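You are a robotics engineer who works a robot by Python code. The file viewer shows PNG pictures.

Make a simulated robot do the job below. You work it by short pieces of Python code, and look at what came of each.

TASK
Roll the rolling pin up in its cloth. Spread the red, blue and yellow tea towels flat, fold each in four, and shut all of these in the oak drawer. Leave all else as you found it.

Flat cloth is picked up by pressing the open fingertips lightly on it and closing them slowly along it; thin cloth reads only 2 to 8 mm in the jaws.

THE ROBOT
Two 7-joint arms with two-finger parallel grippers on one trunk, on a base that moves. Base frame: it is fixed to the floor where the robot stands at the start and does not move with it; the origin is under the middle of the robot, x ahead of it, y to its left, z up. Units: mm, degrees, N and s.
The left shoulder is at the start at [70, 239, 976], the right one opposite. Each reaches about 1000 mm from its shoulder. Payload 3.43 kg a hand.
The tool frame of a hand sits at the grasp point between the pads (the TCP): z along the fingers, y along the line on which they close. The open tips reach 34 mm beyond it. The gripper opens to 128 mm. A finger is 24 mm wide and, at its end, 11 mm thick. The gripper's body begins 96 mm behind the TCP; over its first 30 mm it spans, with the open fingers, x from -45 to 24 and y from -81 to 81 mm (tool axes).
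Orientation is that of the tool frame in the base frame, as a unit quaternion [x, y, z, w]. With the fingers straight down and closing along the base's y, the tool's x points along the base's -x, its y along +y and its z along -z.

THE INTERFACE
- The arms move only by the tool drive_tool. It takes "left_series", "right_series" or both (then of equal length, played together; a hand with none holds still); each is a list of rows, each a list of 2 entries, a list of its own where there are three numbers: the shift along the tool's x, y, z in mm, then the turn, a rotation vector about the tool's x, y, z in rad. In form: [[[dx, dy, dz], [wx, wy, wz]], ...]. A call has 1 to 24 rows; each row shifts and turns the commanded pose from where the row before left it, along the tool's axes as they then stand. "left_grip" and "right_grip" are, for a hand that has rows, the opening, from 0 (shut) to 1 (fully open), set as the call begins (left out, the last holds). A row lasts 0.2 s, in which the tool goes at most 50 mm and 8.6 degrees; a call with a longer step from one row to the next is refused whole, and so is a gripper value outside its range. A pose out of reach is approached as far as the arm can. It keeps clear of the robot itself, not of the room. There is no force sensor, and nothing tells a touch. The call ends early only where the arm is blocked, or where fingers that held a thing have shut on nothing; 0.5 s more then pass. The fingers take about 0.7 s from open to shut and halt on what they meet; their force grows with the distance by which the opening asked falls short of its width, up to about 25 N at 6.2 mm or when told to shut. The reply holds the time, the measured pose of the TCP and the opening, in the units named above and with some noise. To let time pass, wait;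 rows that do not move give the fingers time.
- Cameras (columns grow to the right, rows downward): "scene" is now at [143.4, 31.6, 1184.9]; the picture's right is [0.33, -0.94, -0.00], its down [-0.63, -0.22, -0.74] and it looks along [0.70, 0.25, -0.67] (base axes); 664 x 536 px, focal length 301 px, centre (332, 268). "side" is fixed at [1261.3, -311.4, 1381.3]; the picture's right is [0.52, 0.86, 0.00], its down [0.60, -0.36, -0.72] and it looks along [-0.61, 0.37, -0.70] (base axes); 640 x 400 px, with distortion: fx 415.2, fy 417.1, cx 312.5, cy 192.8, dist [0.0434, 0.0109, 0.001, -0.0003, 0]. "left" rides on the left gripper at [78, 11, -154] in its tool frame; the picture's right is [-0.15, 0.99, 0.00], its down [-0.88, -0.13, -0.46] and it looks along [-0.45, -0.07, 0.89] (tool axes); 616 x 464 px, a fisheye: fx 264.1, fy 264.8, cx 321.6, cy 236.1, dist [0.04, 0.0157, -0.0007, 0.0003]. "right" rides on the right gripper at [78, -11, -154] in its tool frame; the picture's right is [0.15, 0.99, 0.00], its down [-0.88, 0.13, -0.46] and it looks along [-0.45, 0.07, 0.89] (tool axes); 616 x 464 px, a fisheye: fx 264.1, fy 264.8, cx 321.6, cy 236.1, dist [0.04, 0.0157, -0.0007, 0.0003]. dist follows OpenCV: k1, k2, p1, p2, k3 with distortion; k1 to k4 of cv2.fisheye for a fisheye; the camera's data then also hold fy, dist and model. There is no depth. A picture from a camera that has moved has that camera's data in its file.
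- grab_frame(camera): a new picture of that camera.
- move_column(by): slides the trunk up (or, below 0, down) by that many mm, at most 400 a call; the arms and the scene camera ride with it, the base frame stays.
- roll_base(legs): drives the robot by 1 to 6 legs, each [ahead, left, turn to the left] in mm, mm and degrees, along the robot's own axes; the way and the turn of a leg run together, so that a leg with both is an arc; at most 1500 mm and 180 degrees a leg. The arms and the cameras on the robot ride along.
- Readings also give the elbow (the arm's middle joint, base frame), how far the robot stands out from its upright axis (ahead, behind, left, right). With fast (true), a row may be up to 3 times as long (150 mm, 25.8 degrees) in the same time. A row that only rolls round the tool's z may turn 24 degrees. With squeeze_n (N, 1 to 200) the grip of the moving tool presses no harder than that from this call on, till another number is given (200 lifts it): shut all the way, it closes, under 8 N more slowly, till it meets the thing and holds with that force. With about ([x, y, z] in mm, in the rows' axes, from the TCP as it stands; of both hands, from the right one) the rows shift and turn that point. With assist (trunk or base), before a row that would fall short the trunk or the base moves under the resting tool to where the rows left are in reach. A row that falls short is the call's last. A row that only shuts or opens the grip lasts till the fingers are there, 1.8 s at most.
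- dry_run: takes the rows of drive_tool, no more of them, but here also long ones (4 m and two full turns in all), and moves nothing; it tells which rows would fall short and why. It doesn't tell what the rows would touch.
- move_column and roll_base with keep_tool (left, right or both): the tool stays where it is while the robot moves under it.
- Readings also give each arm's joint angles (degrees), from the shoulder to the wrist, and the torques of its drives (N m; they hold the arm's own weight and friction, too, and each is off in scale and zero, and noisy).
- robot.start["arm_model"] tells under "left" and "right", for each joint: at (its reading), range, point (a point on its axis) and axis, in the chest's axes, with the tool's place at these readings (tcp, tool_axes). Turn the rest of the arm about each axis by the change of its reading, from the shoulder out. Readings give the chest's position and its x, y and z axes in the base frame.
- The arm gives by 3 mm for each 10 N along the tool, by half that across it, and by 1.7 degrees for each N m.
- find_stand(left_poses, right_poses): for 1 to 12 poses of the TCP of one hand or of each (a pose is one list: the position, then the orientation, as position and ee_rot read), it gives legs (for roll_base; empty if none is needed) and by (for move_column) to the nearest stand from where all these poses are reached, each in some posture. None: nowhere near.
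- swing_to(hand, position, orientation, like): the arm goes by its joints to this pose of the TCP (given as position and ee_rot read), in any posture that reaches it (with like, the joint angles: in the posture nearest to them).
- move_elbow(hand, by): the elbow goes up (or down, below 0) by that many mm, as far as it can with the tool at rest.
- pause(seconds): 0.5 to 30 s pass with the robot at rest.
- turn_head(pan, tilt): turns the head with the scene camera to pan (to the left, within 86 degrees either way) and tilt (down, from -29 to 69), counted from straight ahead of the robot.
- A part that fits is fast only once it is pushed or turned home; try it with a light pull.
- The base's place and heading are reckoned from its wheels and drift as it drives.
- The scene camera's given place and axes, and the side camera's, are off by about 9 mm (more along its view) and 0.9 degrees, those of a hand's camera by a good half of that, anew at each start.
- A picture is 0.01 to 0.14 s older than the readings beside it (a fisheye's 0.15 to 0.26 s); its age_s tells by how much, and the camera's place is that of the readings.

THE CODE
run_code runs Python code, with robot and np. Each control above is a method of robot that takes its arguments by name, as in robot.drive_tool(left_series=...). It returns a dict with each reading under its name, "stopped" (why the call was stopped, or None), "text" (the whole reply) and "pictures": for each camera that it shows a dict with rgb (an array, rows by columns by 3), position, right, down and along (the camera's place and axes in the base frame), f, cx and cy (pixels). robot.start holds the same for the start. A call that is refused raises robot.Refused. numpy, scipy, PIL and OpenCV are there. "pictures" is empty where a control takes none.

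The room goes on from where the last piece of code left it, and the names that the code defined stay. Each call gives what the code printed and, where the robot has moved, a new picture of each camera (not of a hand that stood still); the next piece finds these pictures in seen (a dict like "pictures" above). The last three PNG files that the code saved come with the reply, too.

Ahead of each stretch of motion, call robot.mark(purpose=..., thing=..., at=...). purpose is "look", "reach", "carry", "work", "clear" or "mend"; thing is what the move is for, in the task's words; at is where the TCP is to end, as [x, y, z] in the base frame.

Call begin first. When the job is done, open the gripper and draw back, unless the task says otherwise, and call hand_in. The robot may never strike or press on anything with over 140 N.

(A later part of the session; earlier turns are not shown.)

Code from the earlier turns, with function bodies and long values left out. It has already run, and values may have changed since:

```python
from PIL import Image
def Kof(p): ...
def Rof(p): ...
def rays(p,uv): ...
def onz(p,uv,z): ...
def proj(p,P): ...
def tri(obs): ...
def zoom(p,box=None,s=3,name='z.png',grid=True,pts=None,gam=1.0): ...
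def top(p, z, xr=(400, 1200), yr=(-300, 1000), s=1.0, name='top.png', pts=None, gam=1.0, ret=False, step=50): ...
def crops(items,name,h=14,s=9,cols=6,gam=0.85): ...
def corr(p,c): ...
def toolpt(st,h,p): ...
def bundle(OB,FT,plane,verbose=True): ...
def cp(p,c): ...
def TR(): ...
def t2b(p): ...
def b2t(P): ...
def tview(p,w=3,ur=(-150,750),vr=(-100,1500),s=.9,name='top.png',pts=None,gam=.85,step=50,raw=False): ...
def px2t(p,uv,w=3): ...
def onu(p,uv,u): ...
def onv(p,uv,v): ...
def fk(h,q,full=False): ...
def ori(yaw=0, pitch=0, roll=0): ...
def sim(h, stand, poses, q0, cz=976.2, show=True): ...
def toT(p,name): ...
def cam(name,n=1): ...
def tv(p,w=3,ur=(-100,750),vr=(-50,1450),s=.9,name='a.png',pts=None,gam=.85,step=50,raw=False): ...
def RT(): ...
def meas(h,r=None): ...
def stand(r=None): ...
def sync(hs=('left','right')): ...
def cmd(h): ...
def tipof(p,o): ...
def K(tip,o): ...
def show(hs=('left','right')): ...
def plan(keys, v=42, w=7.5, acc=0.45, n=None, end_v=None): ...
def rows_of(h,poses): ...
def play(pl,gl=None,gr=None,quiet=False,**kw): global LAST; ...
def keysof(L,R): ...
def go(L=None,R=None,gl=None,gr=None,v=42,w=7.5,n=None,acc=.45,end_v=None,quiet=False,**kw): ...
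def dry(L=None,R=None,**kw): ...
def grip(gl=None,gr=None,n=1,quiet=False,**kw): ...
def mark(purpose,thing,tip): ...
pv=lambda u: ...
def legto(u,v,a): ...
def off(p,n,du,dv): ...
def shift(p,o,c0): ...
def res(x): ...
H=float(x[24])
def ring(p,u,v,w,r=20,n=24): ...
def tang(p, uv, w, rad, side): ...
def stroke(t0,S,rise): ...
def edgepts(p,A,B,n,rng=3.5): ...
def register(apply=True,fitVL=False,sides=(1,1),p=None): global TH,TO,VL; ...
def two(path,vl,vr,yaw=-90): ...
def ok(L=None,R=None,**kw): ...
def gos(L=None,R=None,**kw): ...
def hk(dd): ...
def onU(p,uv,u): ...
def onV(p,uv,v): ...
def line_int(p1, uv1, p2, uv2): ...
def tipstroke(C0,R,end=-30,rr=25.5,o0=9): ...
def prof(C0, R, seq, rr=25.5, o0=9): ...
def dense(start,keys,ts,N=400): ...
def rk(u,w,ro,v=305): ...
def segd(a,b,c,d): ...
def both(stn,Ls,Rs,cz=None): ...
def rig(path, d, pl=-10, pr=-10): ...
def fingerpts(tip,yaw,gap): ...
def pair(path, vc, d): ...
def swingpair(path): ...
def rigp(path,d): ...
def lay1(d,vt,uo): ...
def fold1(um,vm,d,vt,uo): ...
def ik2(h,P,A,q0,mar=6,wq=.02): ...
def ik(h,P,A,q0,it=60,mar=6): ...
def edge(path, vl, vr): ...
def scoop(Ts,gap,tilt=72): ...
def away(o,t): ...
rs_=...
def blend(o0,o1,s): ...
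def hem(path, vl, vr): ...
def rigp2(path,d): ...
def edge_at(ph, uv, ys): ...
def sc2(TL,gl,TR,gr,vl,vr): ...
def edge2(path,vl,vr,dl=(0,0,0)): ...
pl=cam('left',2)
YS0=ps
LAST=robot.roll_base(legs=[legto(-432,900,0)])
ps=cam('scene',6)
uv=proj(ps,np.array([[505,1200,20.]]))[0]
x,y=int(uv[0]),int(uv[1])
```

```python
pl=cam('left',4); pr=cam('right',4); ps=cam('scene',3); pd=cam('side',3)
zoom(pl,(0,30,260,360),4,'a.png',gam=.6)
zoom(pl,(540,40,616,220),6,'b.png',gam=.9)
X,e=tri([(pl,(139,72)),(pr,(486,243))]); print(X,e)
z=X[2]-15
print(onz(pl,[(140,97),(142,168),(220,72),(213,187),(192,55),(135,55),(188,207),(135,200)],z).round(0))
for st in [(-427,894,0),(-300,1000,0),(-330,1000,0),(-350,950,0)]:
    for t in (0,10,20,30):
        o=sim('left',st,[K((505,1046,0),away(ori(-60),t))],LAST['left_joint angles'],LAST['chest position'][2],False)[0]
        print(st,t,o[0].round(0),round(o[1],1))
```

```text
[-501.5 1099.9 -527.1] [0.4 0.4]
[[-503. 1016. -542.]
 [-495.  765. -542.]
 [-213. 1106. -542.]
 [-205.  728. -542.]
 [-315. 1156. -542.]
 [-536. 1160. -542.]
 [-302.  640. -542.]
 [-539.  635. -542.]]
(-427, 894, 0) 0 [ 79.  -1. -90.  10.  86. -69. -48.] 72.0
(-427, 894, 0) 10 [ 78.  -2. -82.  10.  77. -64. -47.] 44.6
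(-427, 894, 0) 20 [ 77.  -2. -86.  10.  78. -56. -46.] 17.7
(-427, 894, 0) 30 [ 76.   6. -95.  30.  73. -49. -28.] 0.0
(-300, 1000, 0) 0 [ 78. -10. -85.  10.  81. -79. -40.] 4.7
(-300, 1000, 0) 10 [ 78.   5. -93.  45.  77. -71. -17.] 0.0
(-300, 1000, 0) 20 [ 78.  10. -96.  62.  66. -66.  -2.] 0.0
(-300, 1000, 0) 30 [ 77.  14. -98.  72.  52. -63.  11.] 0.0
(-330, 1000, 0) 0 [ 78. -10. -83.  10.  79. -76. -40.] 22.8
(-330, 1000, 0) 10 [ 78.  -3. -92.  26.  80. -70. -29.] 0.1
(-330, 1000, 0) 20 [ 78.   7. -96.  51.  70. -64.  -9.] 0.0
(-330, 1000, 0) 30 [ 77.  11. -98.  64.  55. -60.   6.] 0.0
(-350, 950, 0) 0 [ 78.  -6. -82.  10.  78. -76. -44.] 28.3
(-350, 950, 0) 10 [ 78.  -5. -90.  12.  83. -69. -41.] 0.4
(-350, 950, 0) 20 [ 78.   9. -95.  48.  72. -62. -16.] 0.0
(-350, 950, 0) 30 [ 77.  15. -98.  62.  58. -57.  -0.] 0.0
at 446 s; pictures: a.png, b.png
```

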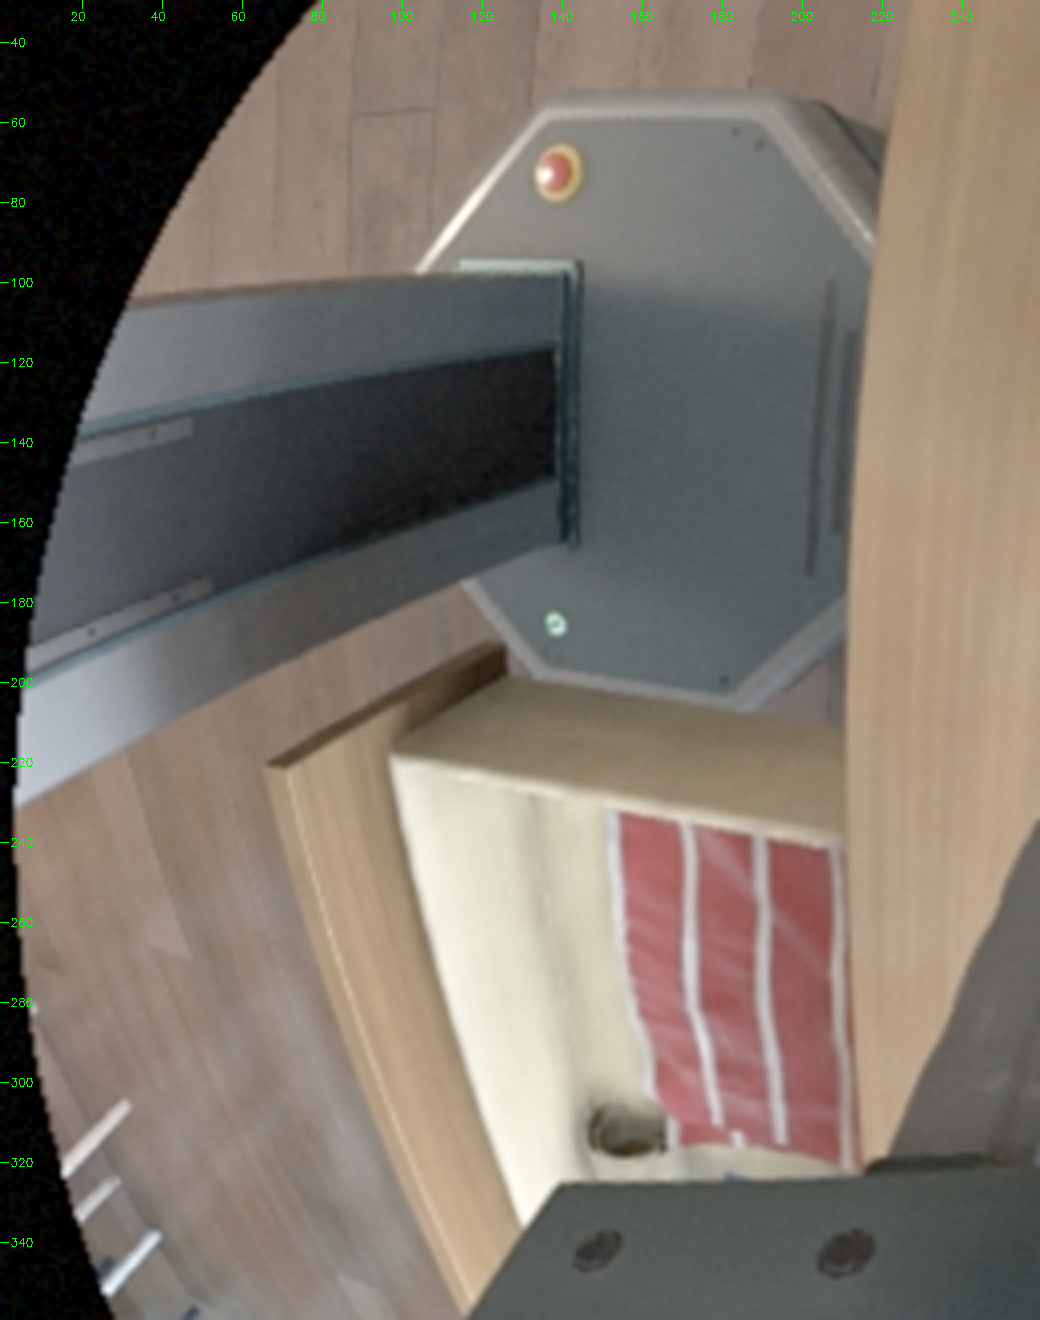

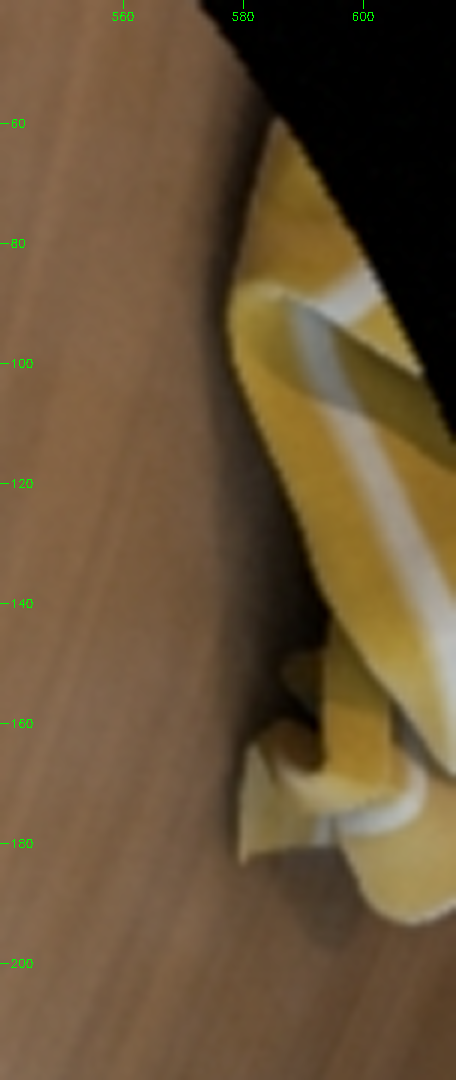

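```python
mark('reach','yellow tea towel',(480,1045,140))
LAST=robot.roll_base(legs=[legto(-305,965,0)]); sync()
register(sides=(0,1)); print(stand())
gos(L=[K((480,1045,140),away(ori(-90,0,0),8))],v=44)
pl=cam('left',4); YL1=pl; ps=cam('scene',4); YS2=ps
zoom(pl,(120,0,520,300),3,'a.png',gam=.9)
tv(pl,5,(350,700),(980,1400),2.6,'b.png',step=25)
zoom(ps,(140,200,300,300),8,'c.png',gam=.9)
```

```text
reg du,dv,dth,dVL [-0.21, 0.39, -0.03, -0.0] n 36 0 25 inl 36 0 25
[-311.   965.2    0.2]
7 rows
left tip [ 480.4 1045.3  140.2] err [0.5 0.4 0.2] [-0.1  0.2  0.1] gap 42.0 q [89, 13, -89, 61, 83, -84, -42] tq [33.09, -1.55, 8.6, 1.37, -0.18, 0.18, 0.1]
stand [-311.2  965.2    0.2] chest [70.3, 536.6, 1220.2] t 449.8
at 450 s; pictures: scene, right, left, side, a.png, b.png, c.png
```

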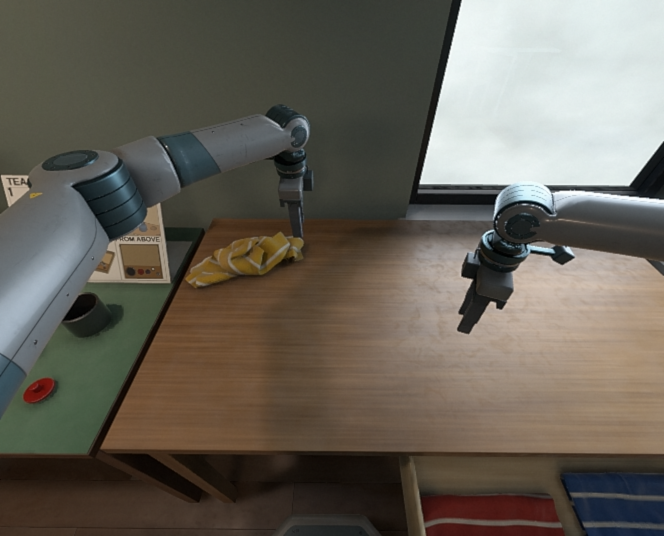

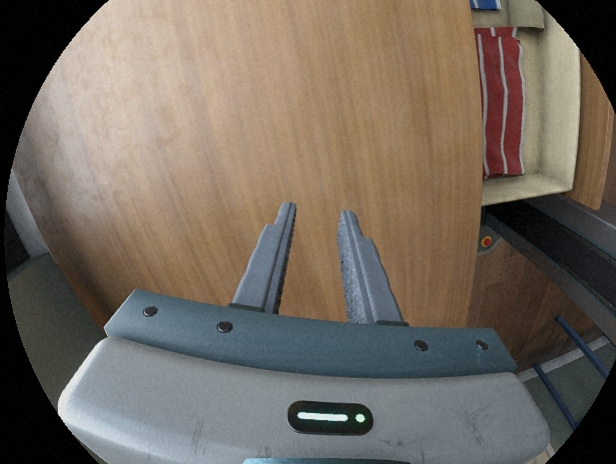

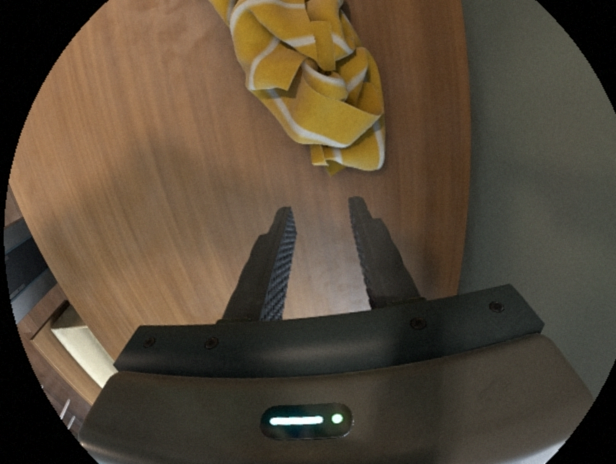

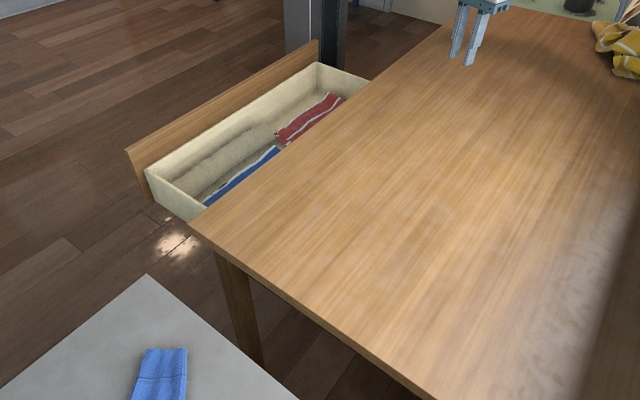

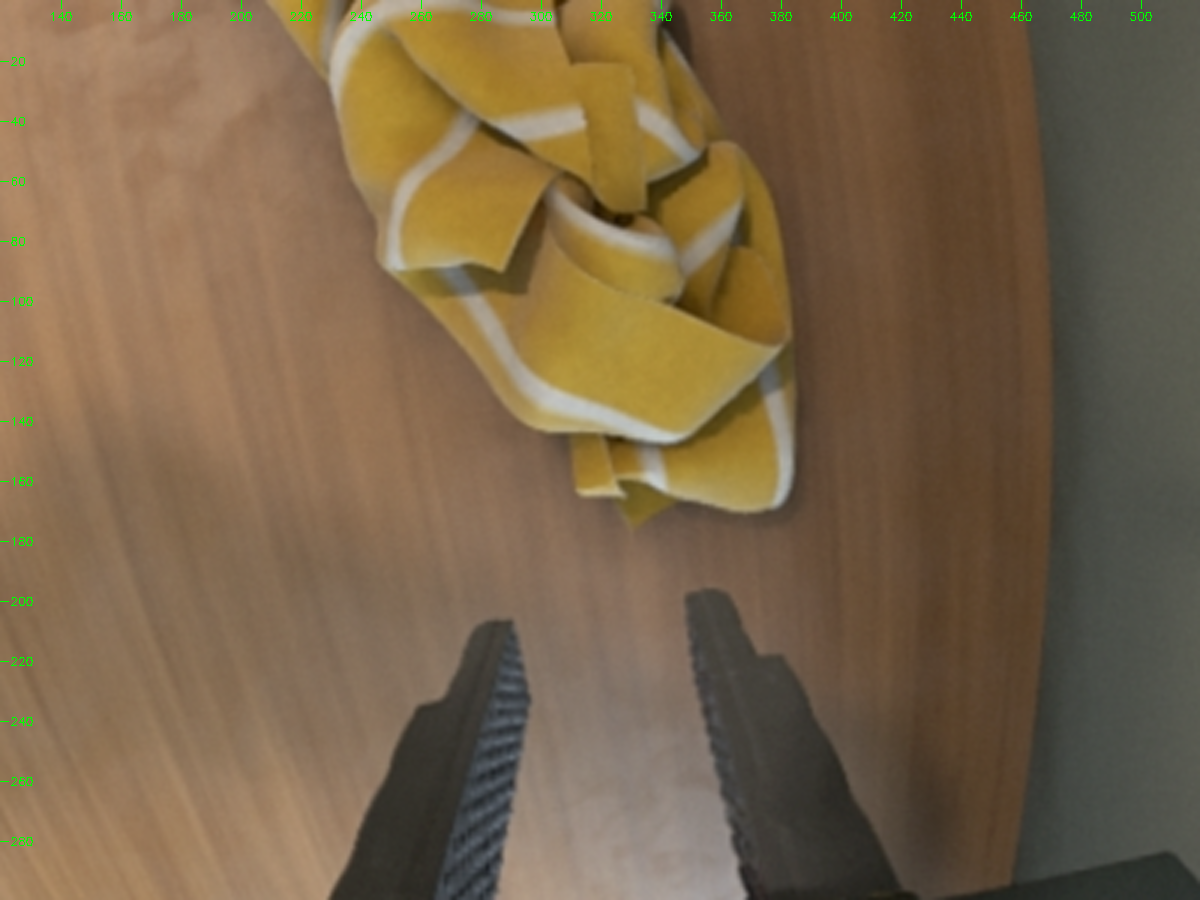

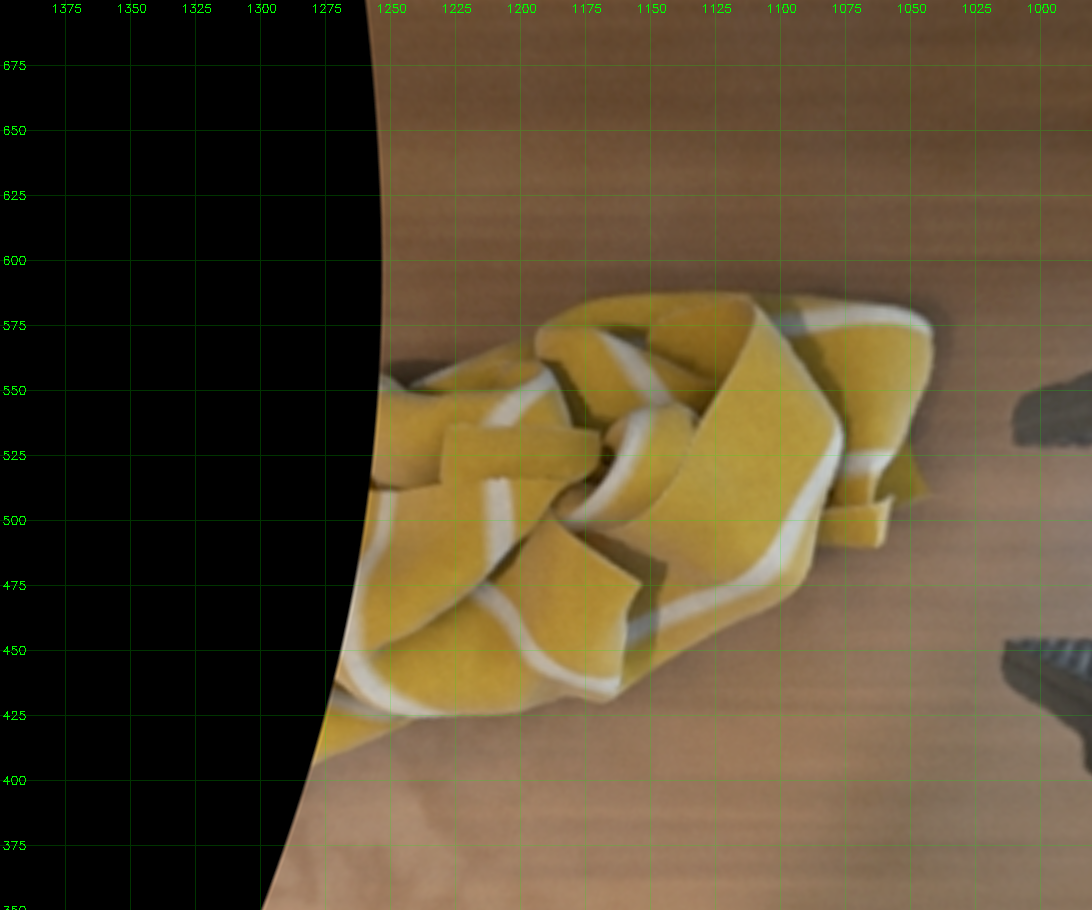

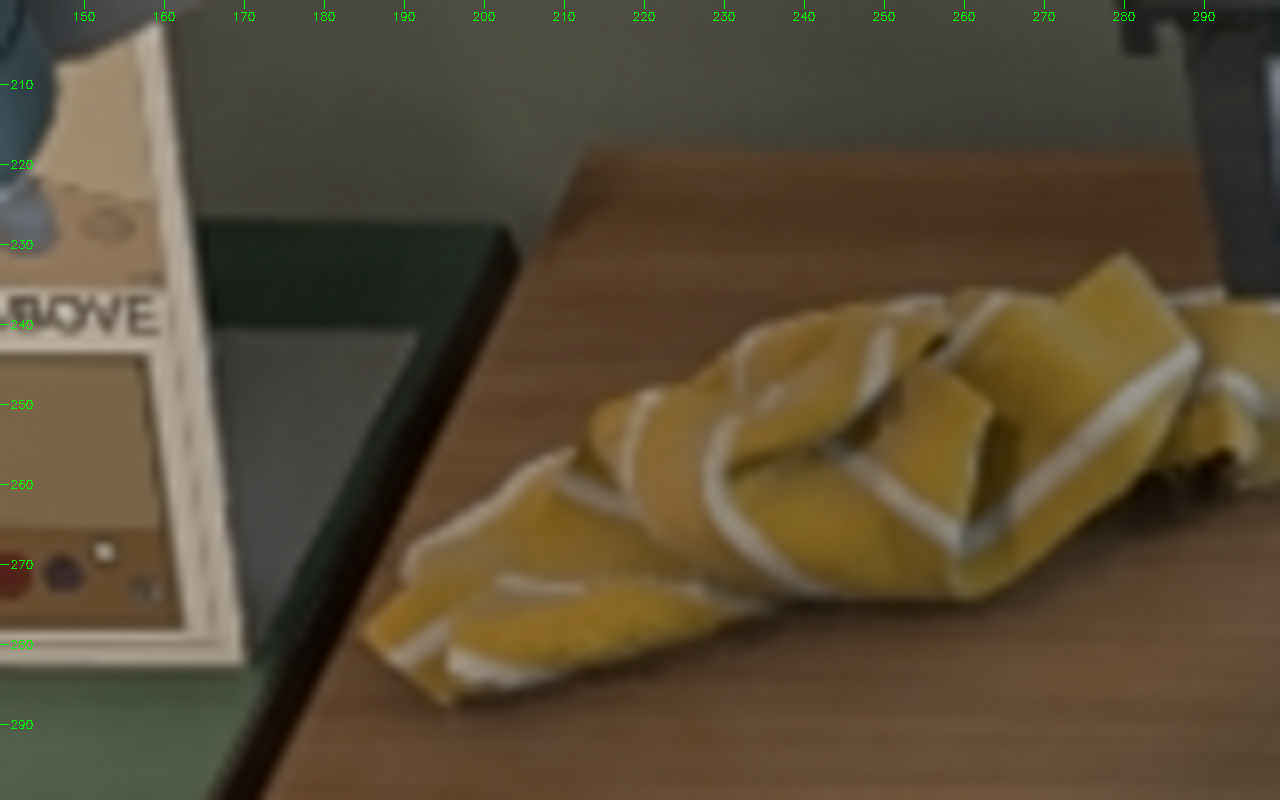

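```python
pl=cam('left',6); ps=cam('scene',8); pd=cam('side',8); YL1=pl; YS2=ps
zoom(pl,(225,10,345,130),9,'a.png',gam=.9)
zoom(ps,(225,230,285,285),18,'b.png',gam=.8)
for a,b in (((287,89.5),(263.3,250.7)),((250,89),(259.3,268.3)),((305,58),(256,245.5)),((276,39),(243,256)),((331,175),(298,257))):
    X,e=tri([(pl,a),(ps,b)]); print(a,X.round(1),e.round(1),proj(pd,np.array([X])).round(1), proj(YS0,np.array([X])).round(1))
zoom(pd,(585,10,640,70),16,'c.png',gam=.9)
```

```text
(287, 89.5) [ 474.  1148.    65.9] [0.2 0.2] [[620.3  34.4]] [[149.8 176.5]]
(250, 89) [ 437.4 1158.8   32.8] [0.7 0.7] [[599.7  41.5]] [[146.4 189.3]]
(305, 58) [ 495.2 1173.5   66.6] [1.4 1.4] [[631.5  32.6]] [[145.5 173.6]]
(276, 39) [ 472.  1205.5   46.7] [2.5 2.5] [[620.2  33.6]] [[136.7 181.3]]
(331, 175) [ 506.8 1052.2   16.5] [6.1 6.1] [[616.2  69.1]] [[182.7 184.1]]
at 450 s; pictures: a.png, b.png, c.png
```

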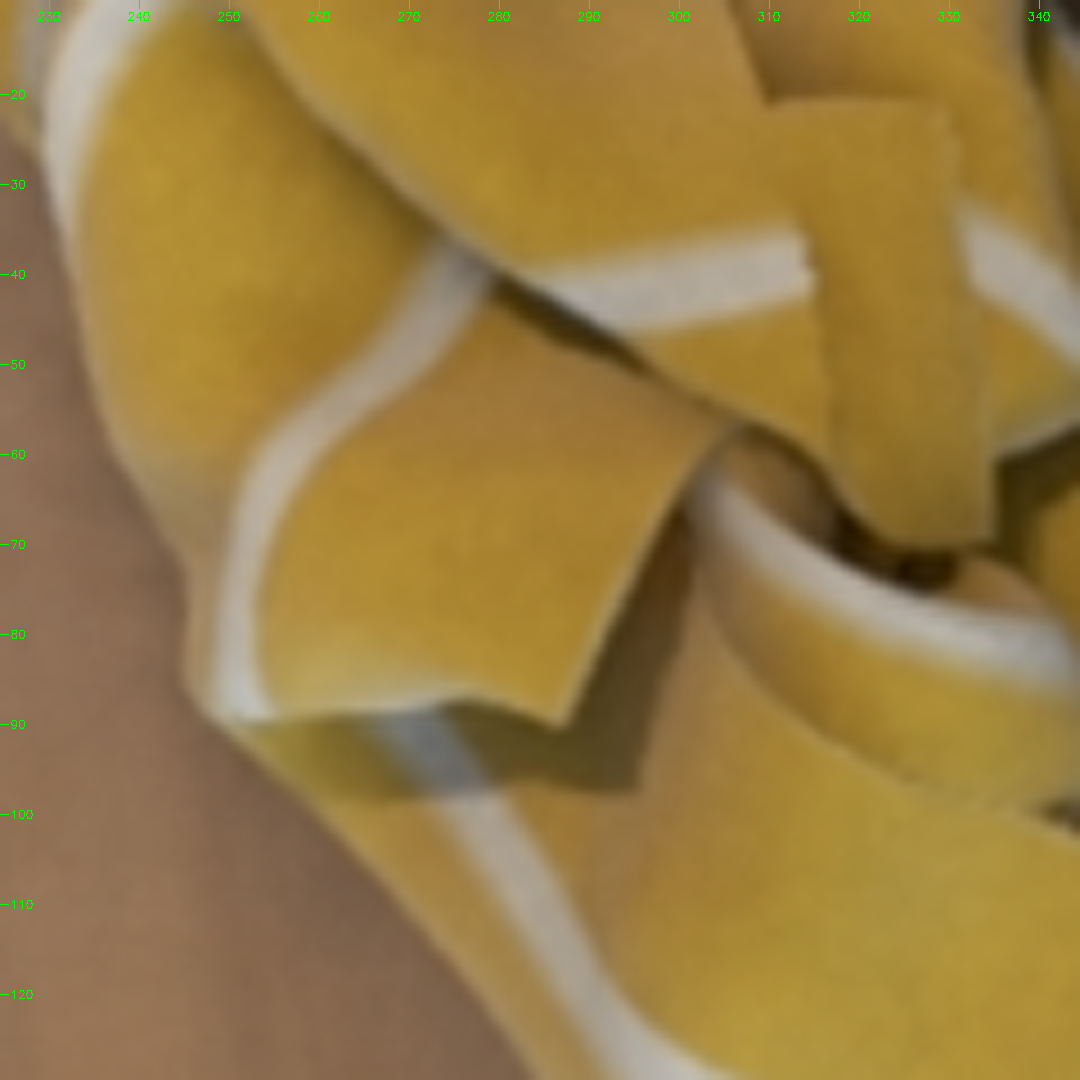

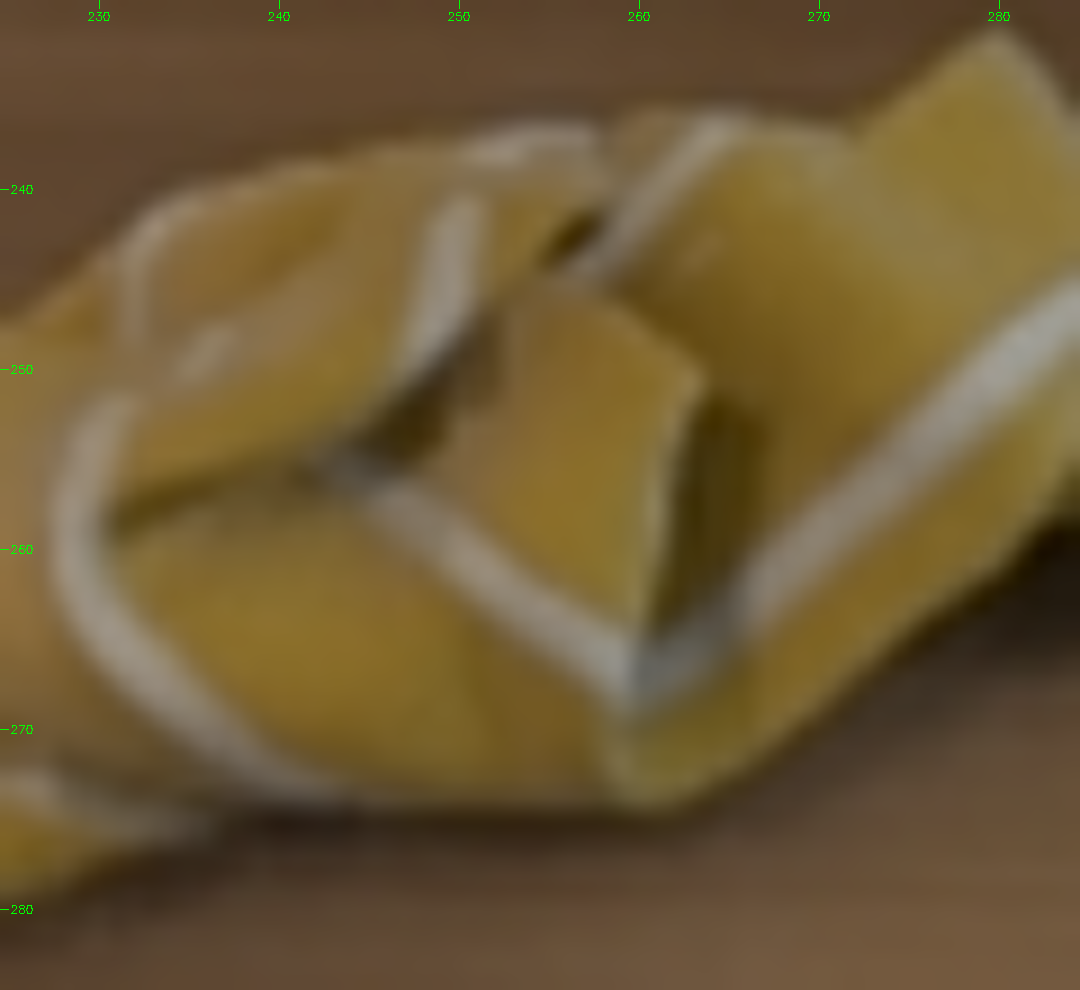

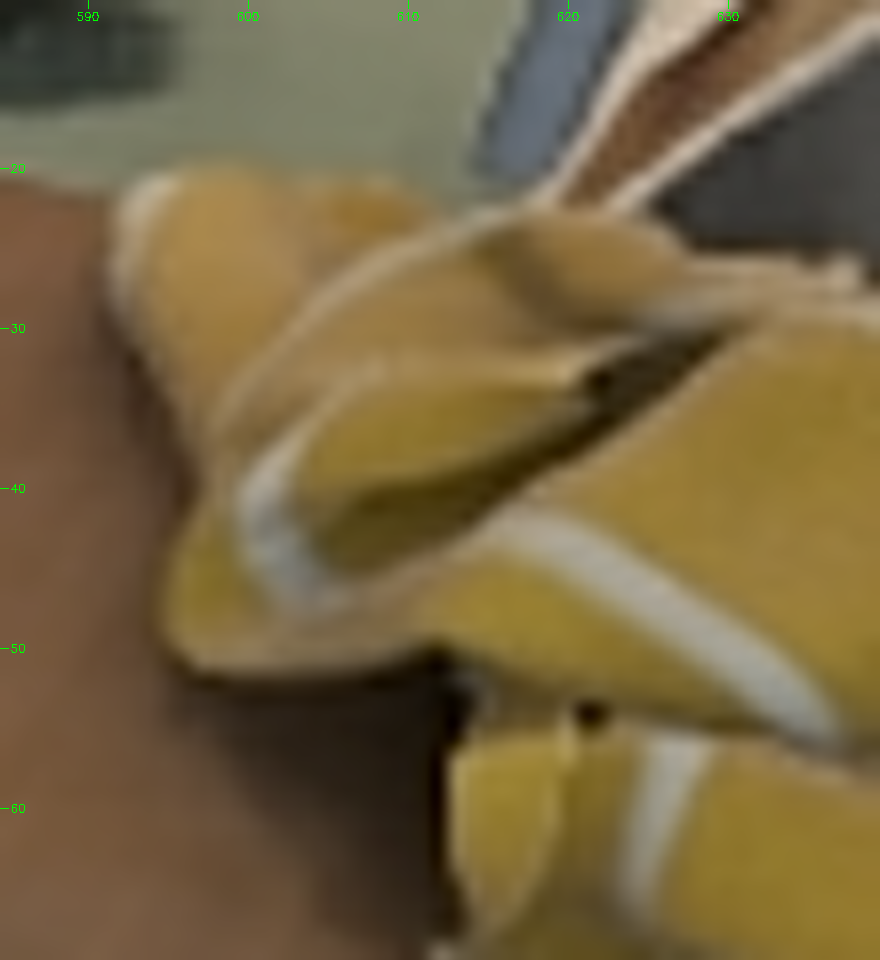

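```python
zoom(pl,(295,120,395,190),11,'a.png',gam=.75)
a=rs_(ps,(275,228,312,268),20) ; b=rs_(pd,(600,45,640,85),20)
print(type(a))
zoom(ps,(275,228,312,268),20,'t1.png',gam=.7); zoom(pd,(600,45,640,85),20,'t2.png',gam=.7)
Image.fromarray(np.hstack([np.array(Image.open('t1.png')),np.array(Image.open('t2.png'))])).save('b.png')
zoom(ps,(178,250,240,295),18,'c.png',gam=.7)
Image.open('a.png').save('a.png'); Image.open('b.png').save('b.png'); Image.open('c.png').save('c.png')
```

```text
<class 'numpy.ndarray'>
at 450 s; pictures: a.png, b.png, c.png
```

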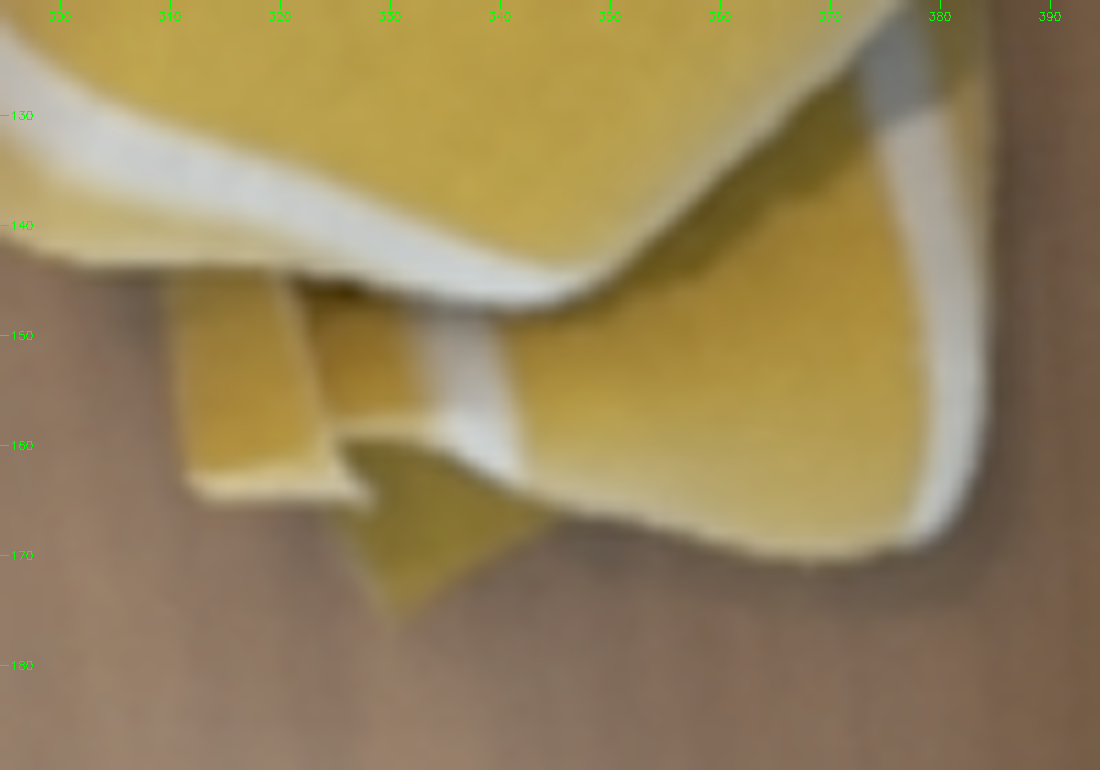

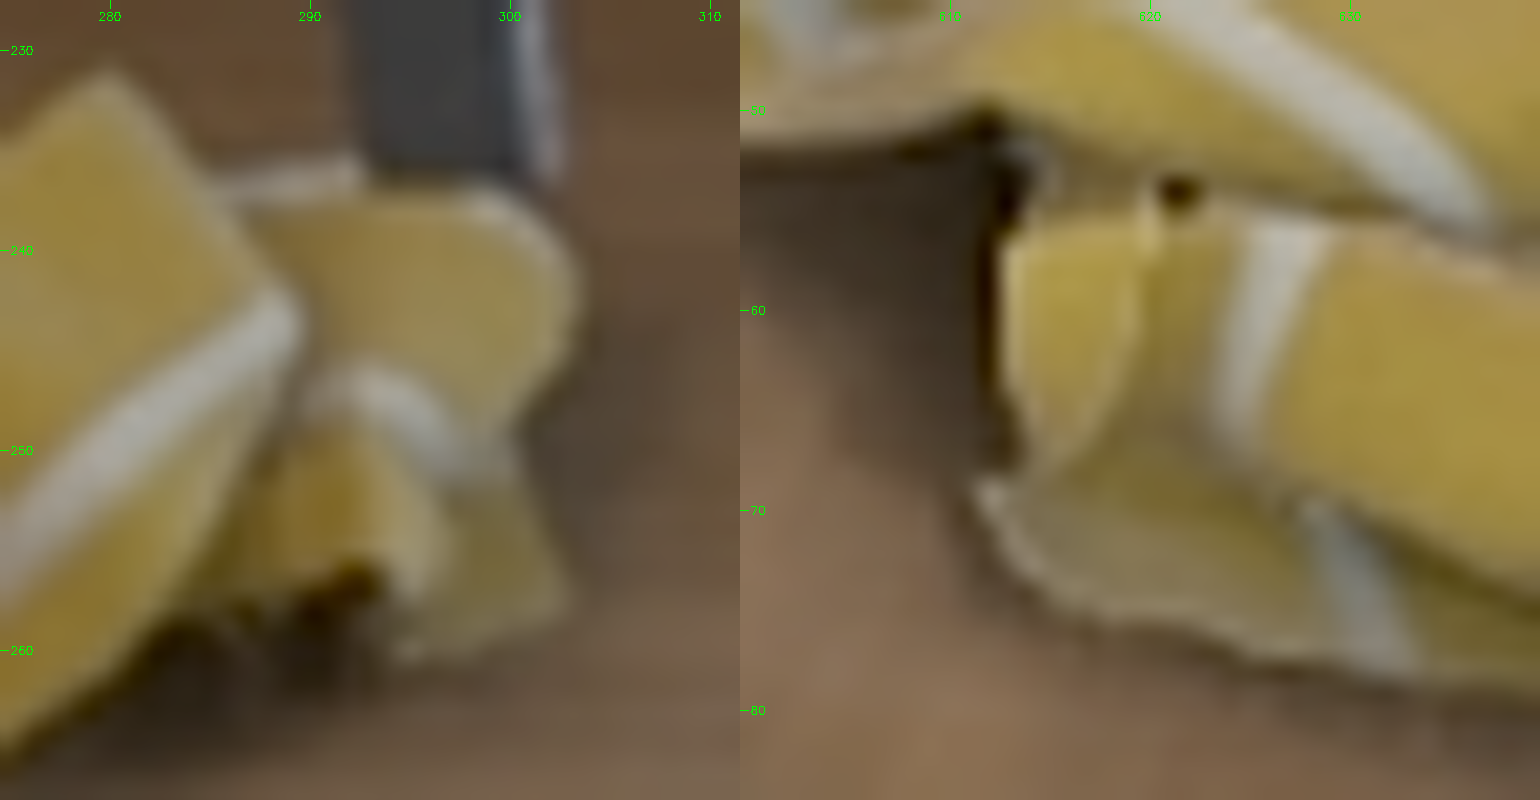

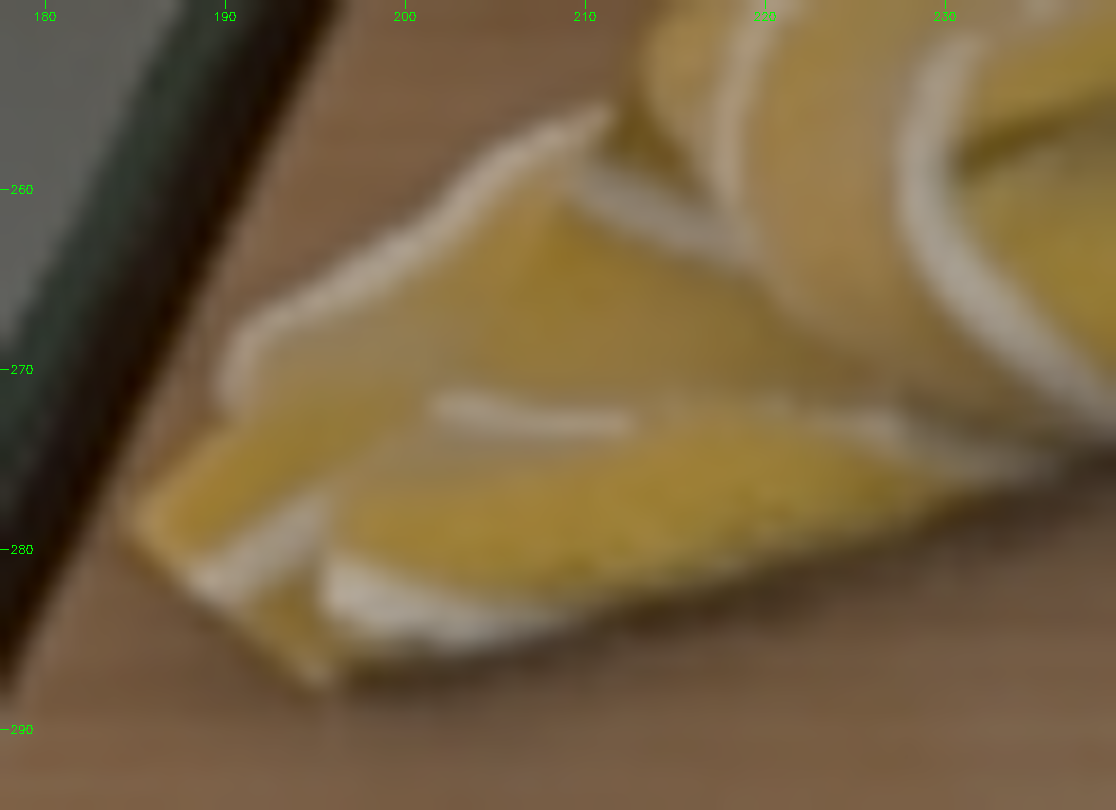

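```python
for nm,a,b,c in (('tip',(331,176.3),(303.3,258),(617,75)),('tabtopL',(312,163),(292.5,249),(613,57)),('tabtopR',(327,165),(296,252),(620,57)),('stripe rim',(340,162),(295,247.5),(626,58)),('bulge',(378,169),(301,239),None)):
    for obs in ([(pl,a),(ps,b)],)+(([(pl,a),(pd,c)],) if c else ()):
        X,e=tri(obs); print(nm,X.round(1),e.round(1),end=' | ')
    print()
print(onz(pl,[(331,176.3),(324,165),(345,166)],2).round(1))
print(onz(ps,[(303.3,258),(294,260.5),(300,250)],2).round(1))
print(onz(pd,[(612,69),(617,75),(633,78),(629,70),(640,79)],2).round(1))
```

```text
tip [ 510.5 1042.4    5.5] [0.4 0.4] | tip [ 512.9 1042.2    6.2] [2.3 2.3] | 
tabtopL [ 486.9 1070.6   60.3] [2.7 2.7] | tabtopL [ 486.9 1068.8   37.4] [0.7 0.7] | 
tabtopR [ 504.3 1062.5   34.5] [0.6 0.6] | tabtopR [ 501.6 1064.9   43.2] [1.3 1.3] | 
stripe rim [ 517.9 1065.4   40.6] [0.2 0.2] | stripe rim [ 515.4 1065.9   43.9] [2. 2.] | 
bulge [ 561.1 1050.7   38.2] [0.9 0.9] | 
[[ 511.1 1041.1    2. ]
 [ 504.5 1057.     2. ]
 [ 530.6 1051.2    2. ]]
[[ 514.  1043.2    2. ]
 [ 502.6 1070.4    2. ]
 [ 550.5 1056.2    2. ]]
[[ 498.3 1080.     2. ]
 [ 515.4 1052.4    2. ]
 [ 550.8 1058.1    2. ]
 [ 534.6 1098.6    2. ]
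 [ 565.7 1062.2    2. ]]
at 450 s; pictures: none, as the robot has not moved
```

```python
T=np.array([511,1042,0.]); bb=np.array([.404,.915,0]); YW=-114
mark('reach','yellow tea towel',T+13*bb)
gos(L=[K(T-14*bb+[0,0,70],ori(YW+4)),K(T-12*bb+[0,0,14],ori(YW))],gl=22,v=36,acc=.4)
pl=cam('left',4); ps=cam('scene',4); pd=cam('side',4)
fp=fingerpts(T+13*bb,YW,22)
tv(pl,3,(460,590),(1000,1130),7,'a.png',pts=fp,step=10,gam=.75)
zoom(ps,(275,215,325,275),14,'b.png',gam=.7)
```

```text
7 rows; left hand would fall short: row 5, 6 (row 5: the arm is stretched; short by 4.0 mm and 0.0 degrees; the last pose is in reach with the trunk moved by -50.0 mm; with assist the robot looks for a place from which the rows are in reach)
Traceback (most recent call last):
  File "code178", line 3, in <module>
    gos(L=[K(T-14*bb+[0,0,70],ori(YW+4)),K(T-12*bb+[0,0,14],ori(YW))],gl=22,v=36,acc=.4)
    ~~~^^^^^^^^^^^^^^^^^^^^^^^^^^^^^^^^^^^^^^^^^^^^^^^^^^^^^^^^^^^^^^^^^^^^^^^^^^^^^^^^^
  File "code40", line 9, in gos
    if not ok(L,R,**kw): raise RuntimeError('not in reach; nothing moved')
                         ^^^^^^^^^^^^^^^^^^^^^^^^^^^^^^^^^^^^^^^^^^^^^^^^^
RuntimeError: not in reach; nothing moved
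at 450 s; pictures: scene, side
```

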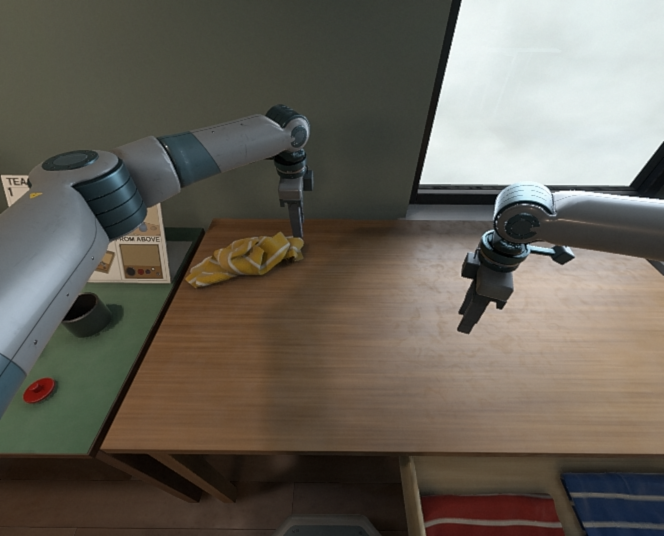

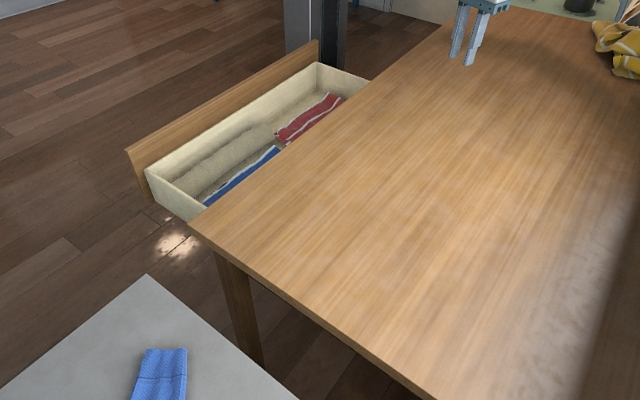

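```python
ps=cam('scene',3); pr=cam('right',3)
print('leg foot',onz(ps,[(236,500),(226,503),(200,502)],-H).round(0))
print('panel top left',onz(pr,[(580,206),(601,208)],-32).round(0))
zoom(pr,(460,120,616,300),6,'a.png',gam=.6)
for st in [(-255,970,0),(-270,970,0)]:
    o=sim('left',st,[K(T+25*bb,ori(YW))],LAST['left_joint angles'],LAST['chest position'][2],False)[0]; print(st,o[0].round(0),round(o[1],1))
```

```text
leg foot [[  32. 1312. -798.]
 [  23. 1348. -798.]
 [  25. 1446. -798.]]
panel top left [[-254.  796.  -32.]
 [-327.  811.  -32.]]
(-255, 970, 0) [ 78.   7. -91.  43.  84. -80. -78.] 0.0
(-270, 970, 0) [ 78.   4. -90.  34.  84. -80. -83.] 0.0
at 450 s; pictures: a.png
```

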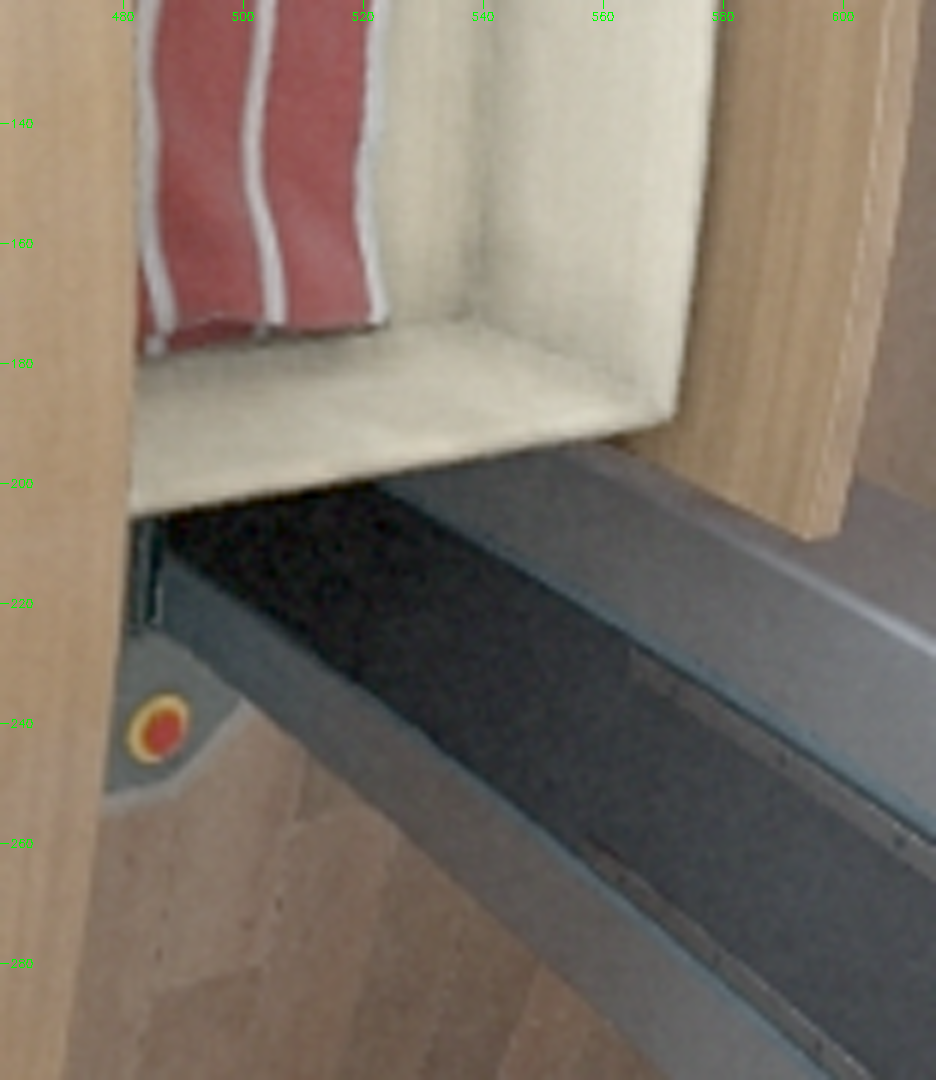

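```python
mark('reach','yellow tea towel',T+13*bb)
LAST=robot.roll_base(legs=[legto(-260,972,0)]); sync()
register(sides=(0,1)); print(stand())
gos(L=[K(T-14*bb+[0,0,70],ori(YW+4)),K(T-12*bb+[0,0,14],ori(YW))],gl=22,v=36,acc=.4)
pl=cam('left',4); ps=cam('scene',4); pd=cam('side',4)
fp=fingerpts(T+13*bb,YW,22)
tv(pl,3,(460,590),(1000,1130),7,'a.png',pts=fp,step=10,gam=.75)
zoom(ps,(270,225,330,290),14,'b.png',gam=.7)
```

```text
reg du,dv,dth,dVL [-0.26, 0.05, -0.04, -0.0] n 42 0 25 inl 35 0 25
[-256.6  972.6    0.2]
7 rows
left tip [ 506.8 1030.9   13.6] err [ 0.8 -0.2 -0.4] [0.2 0.2 0.3] gap 22.1 q [80, 7, -92, 49, 84, -81, -71] tq [32.41, -1.39, 7.91, 2.21, -0.08, 0.09, 0.14]
stand [-256.7  972.5    0.2] chest [115.7, 561.3, 1220.1] t 453.4
at 453 s; pictures: scene, right, left, side, a.png, b.png
```

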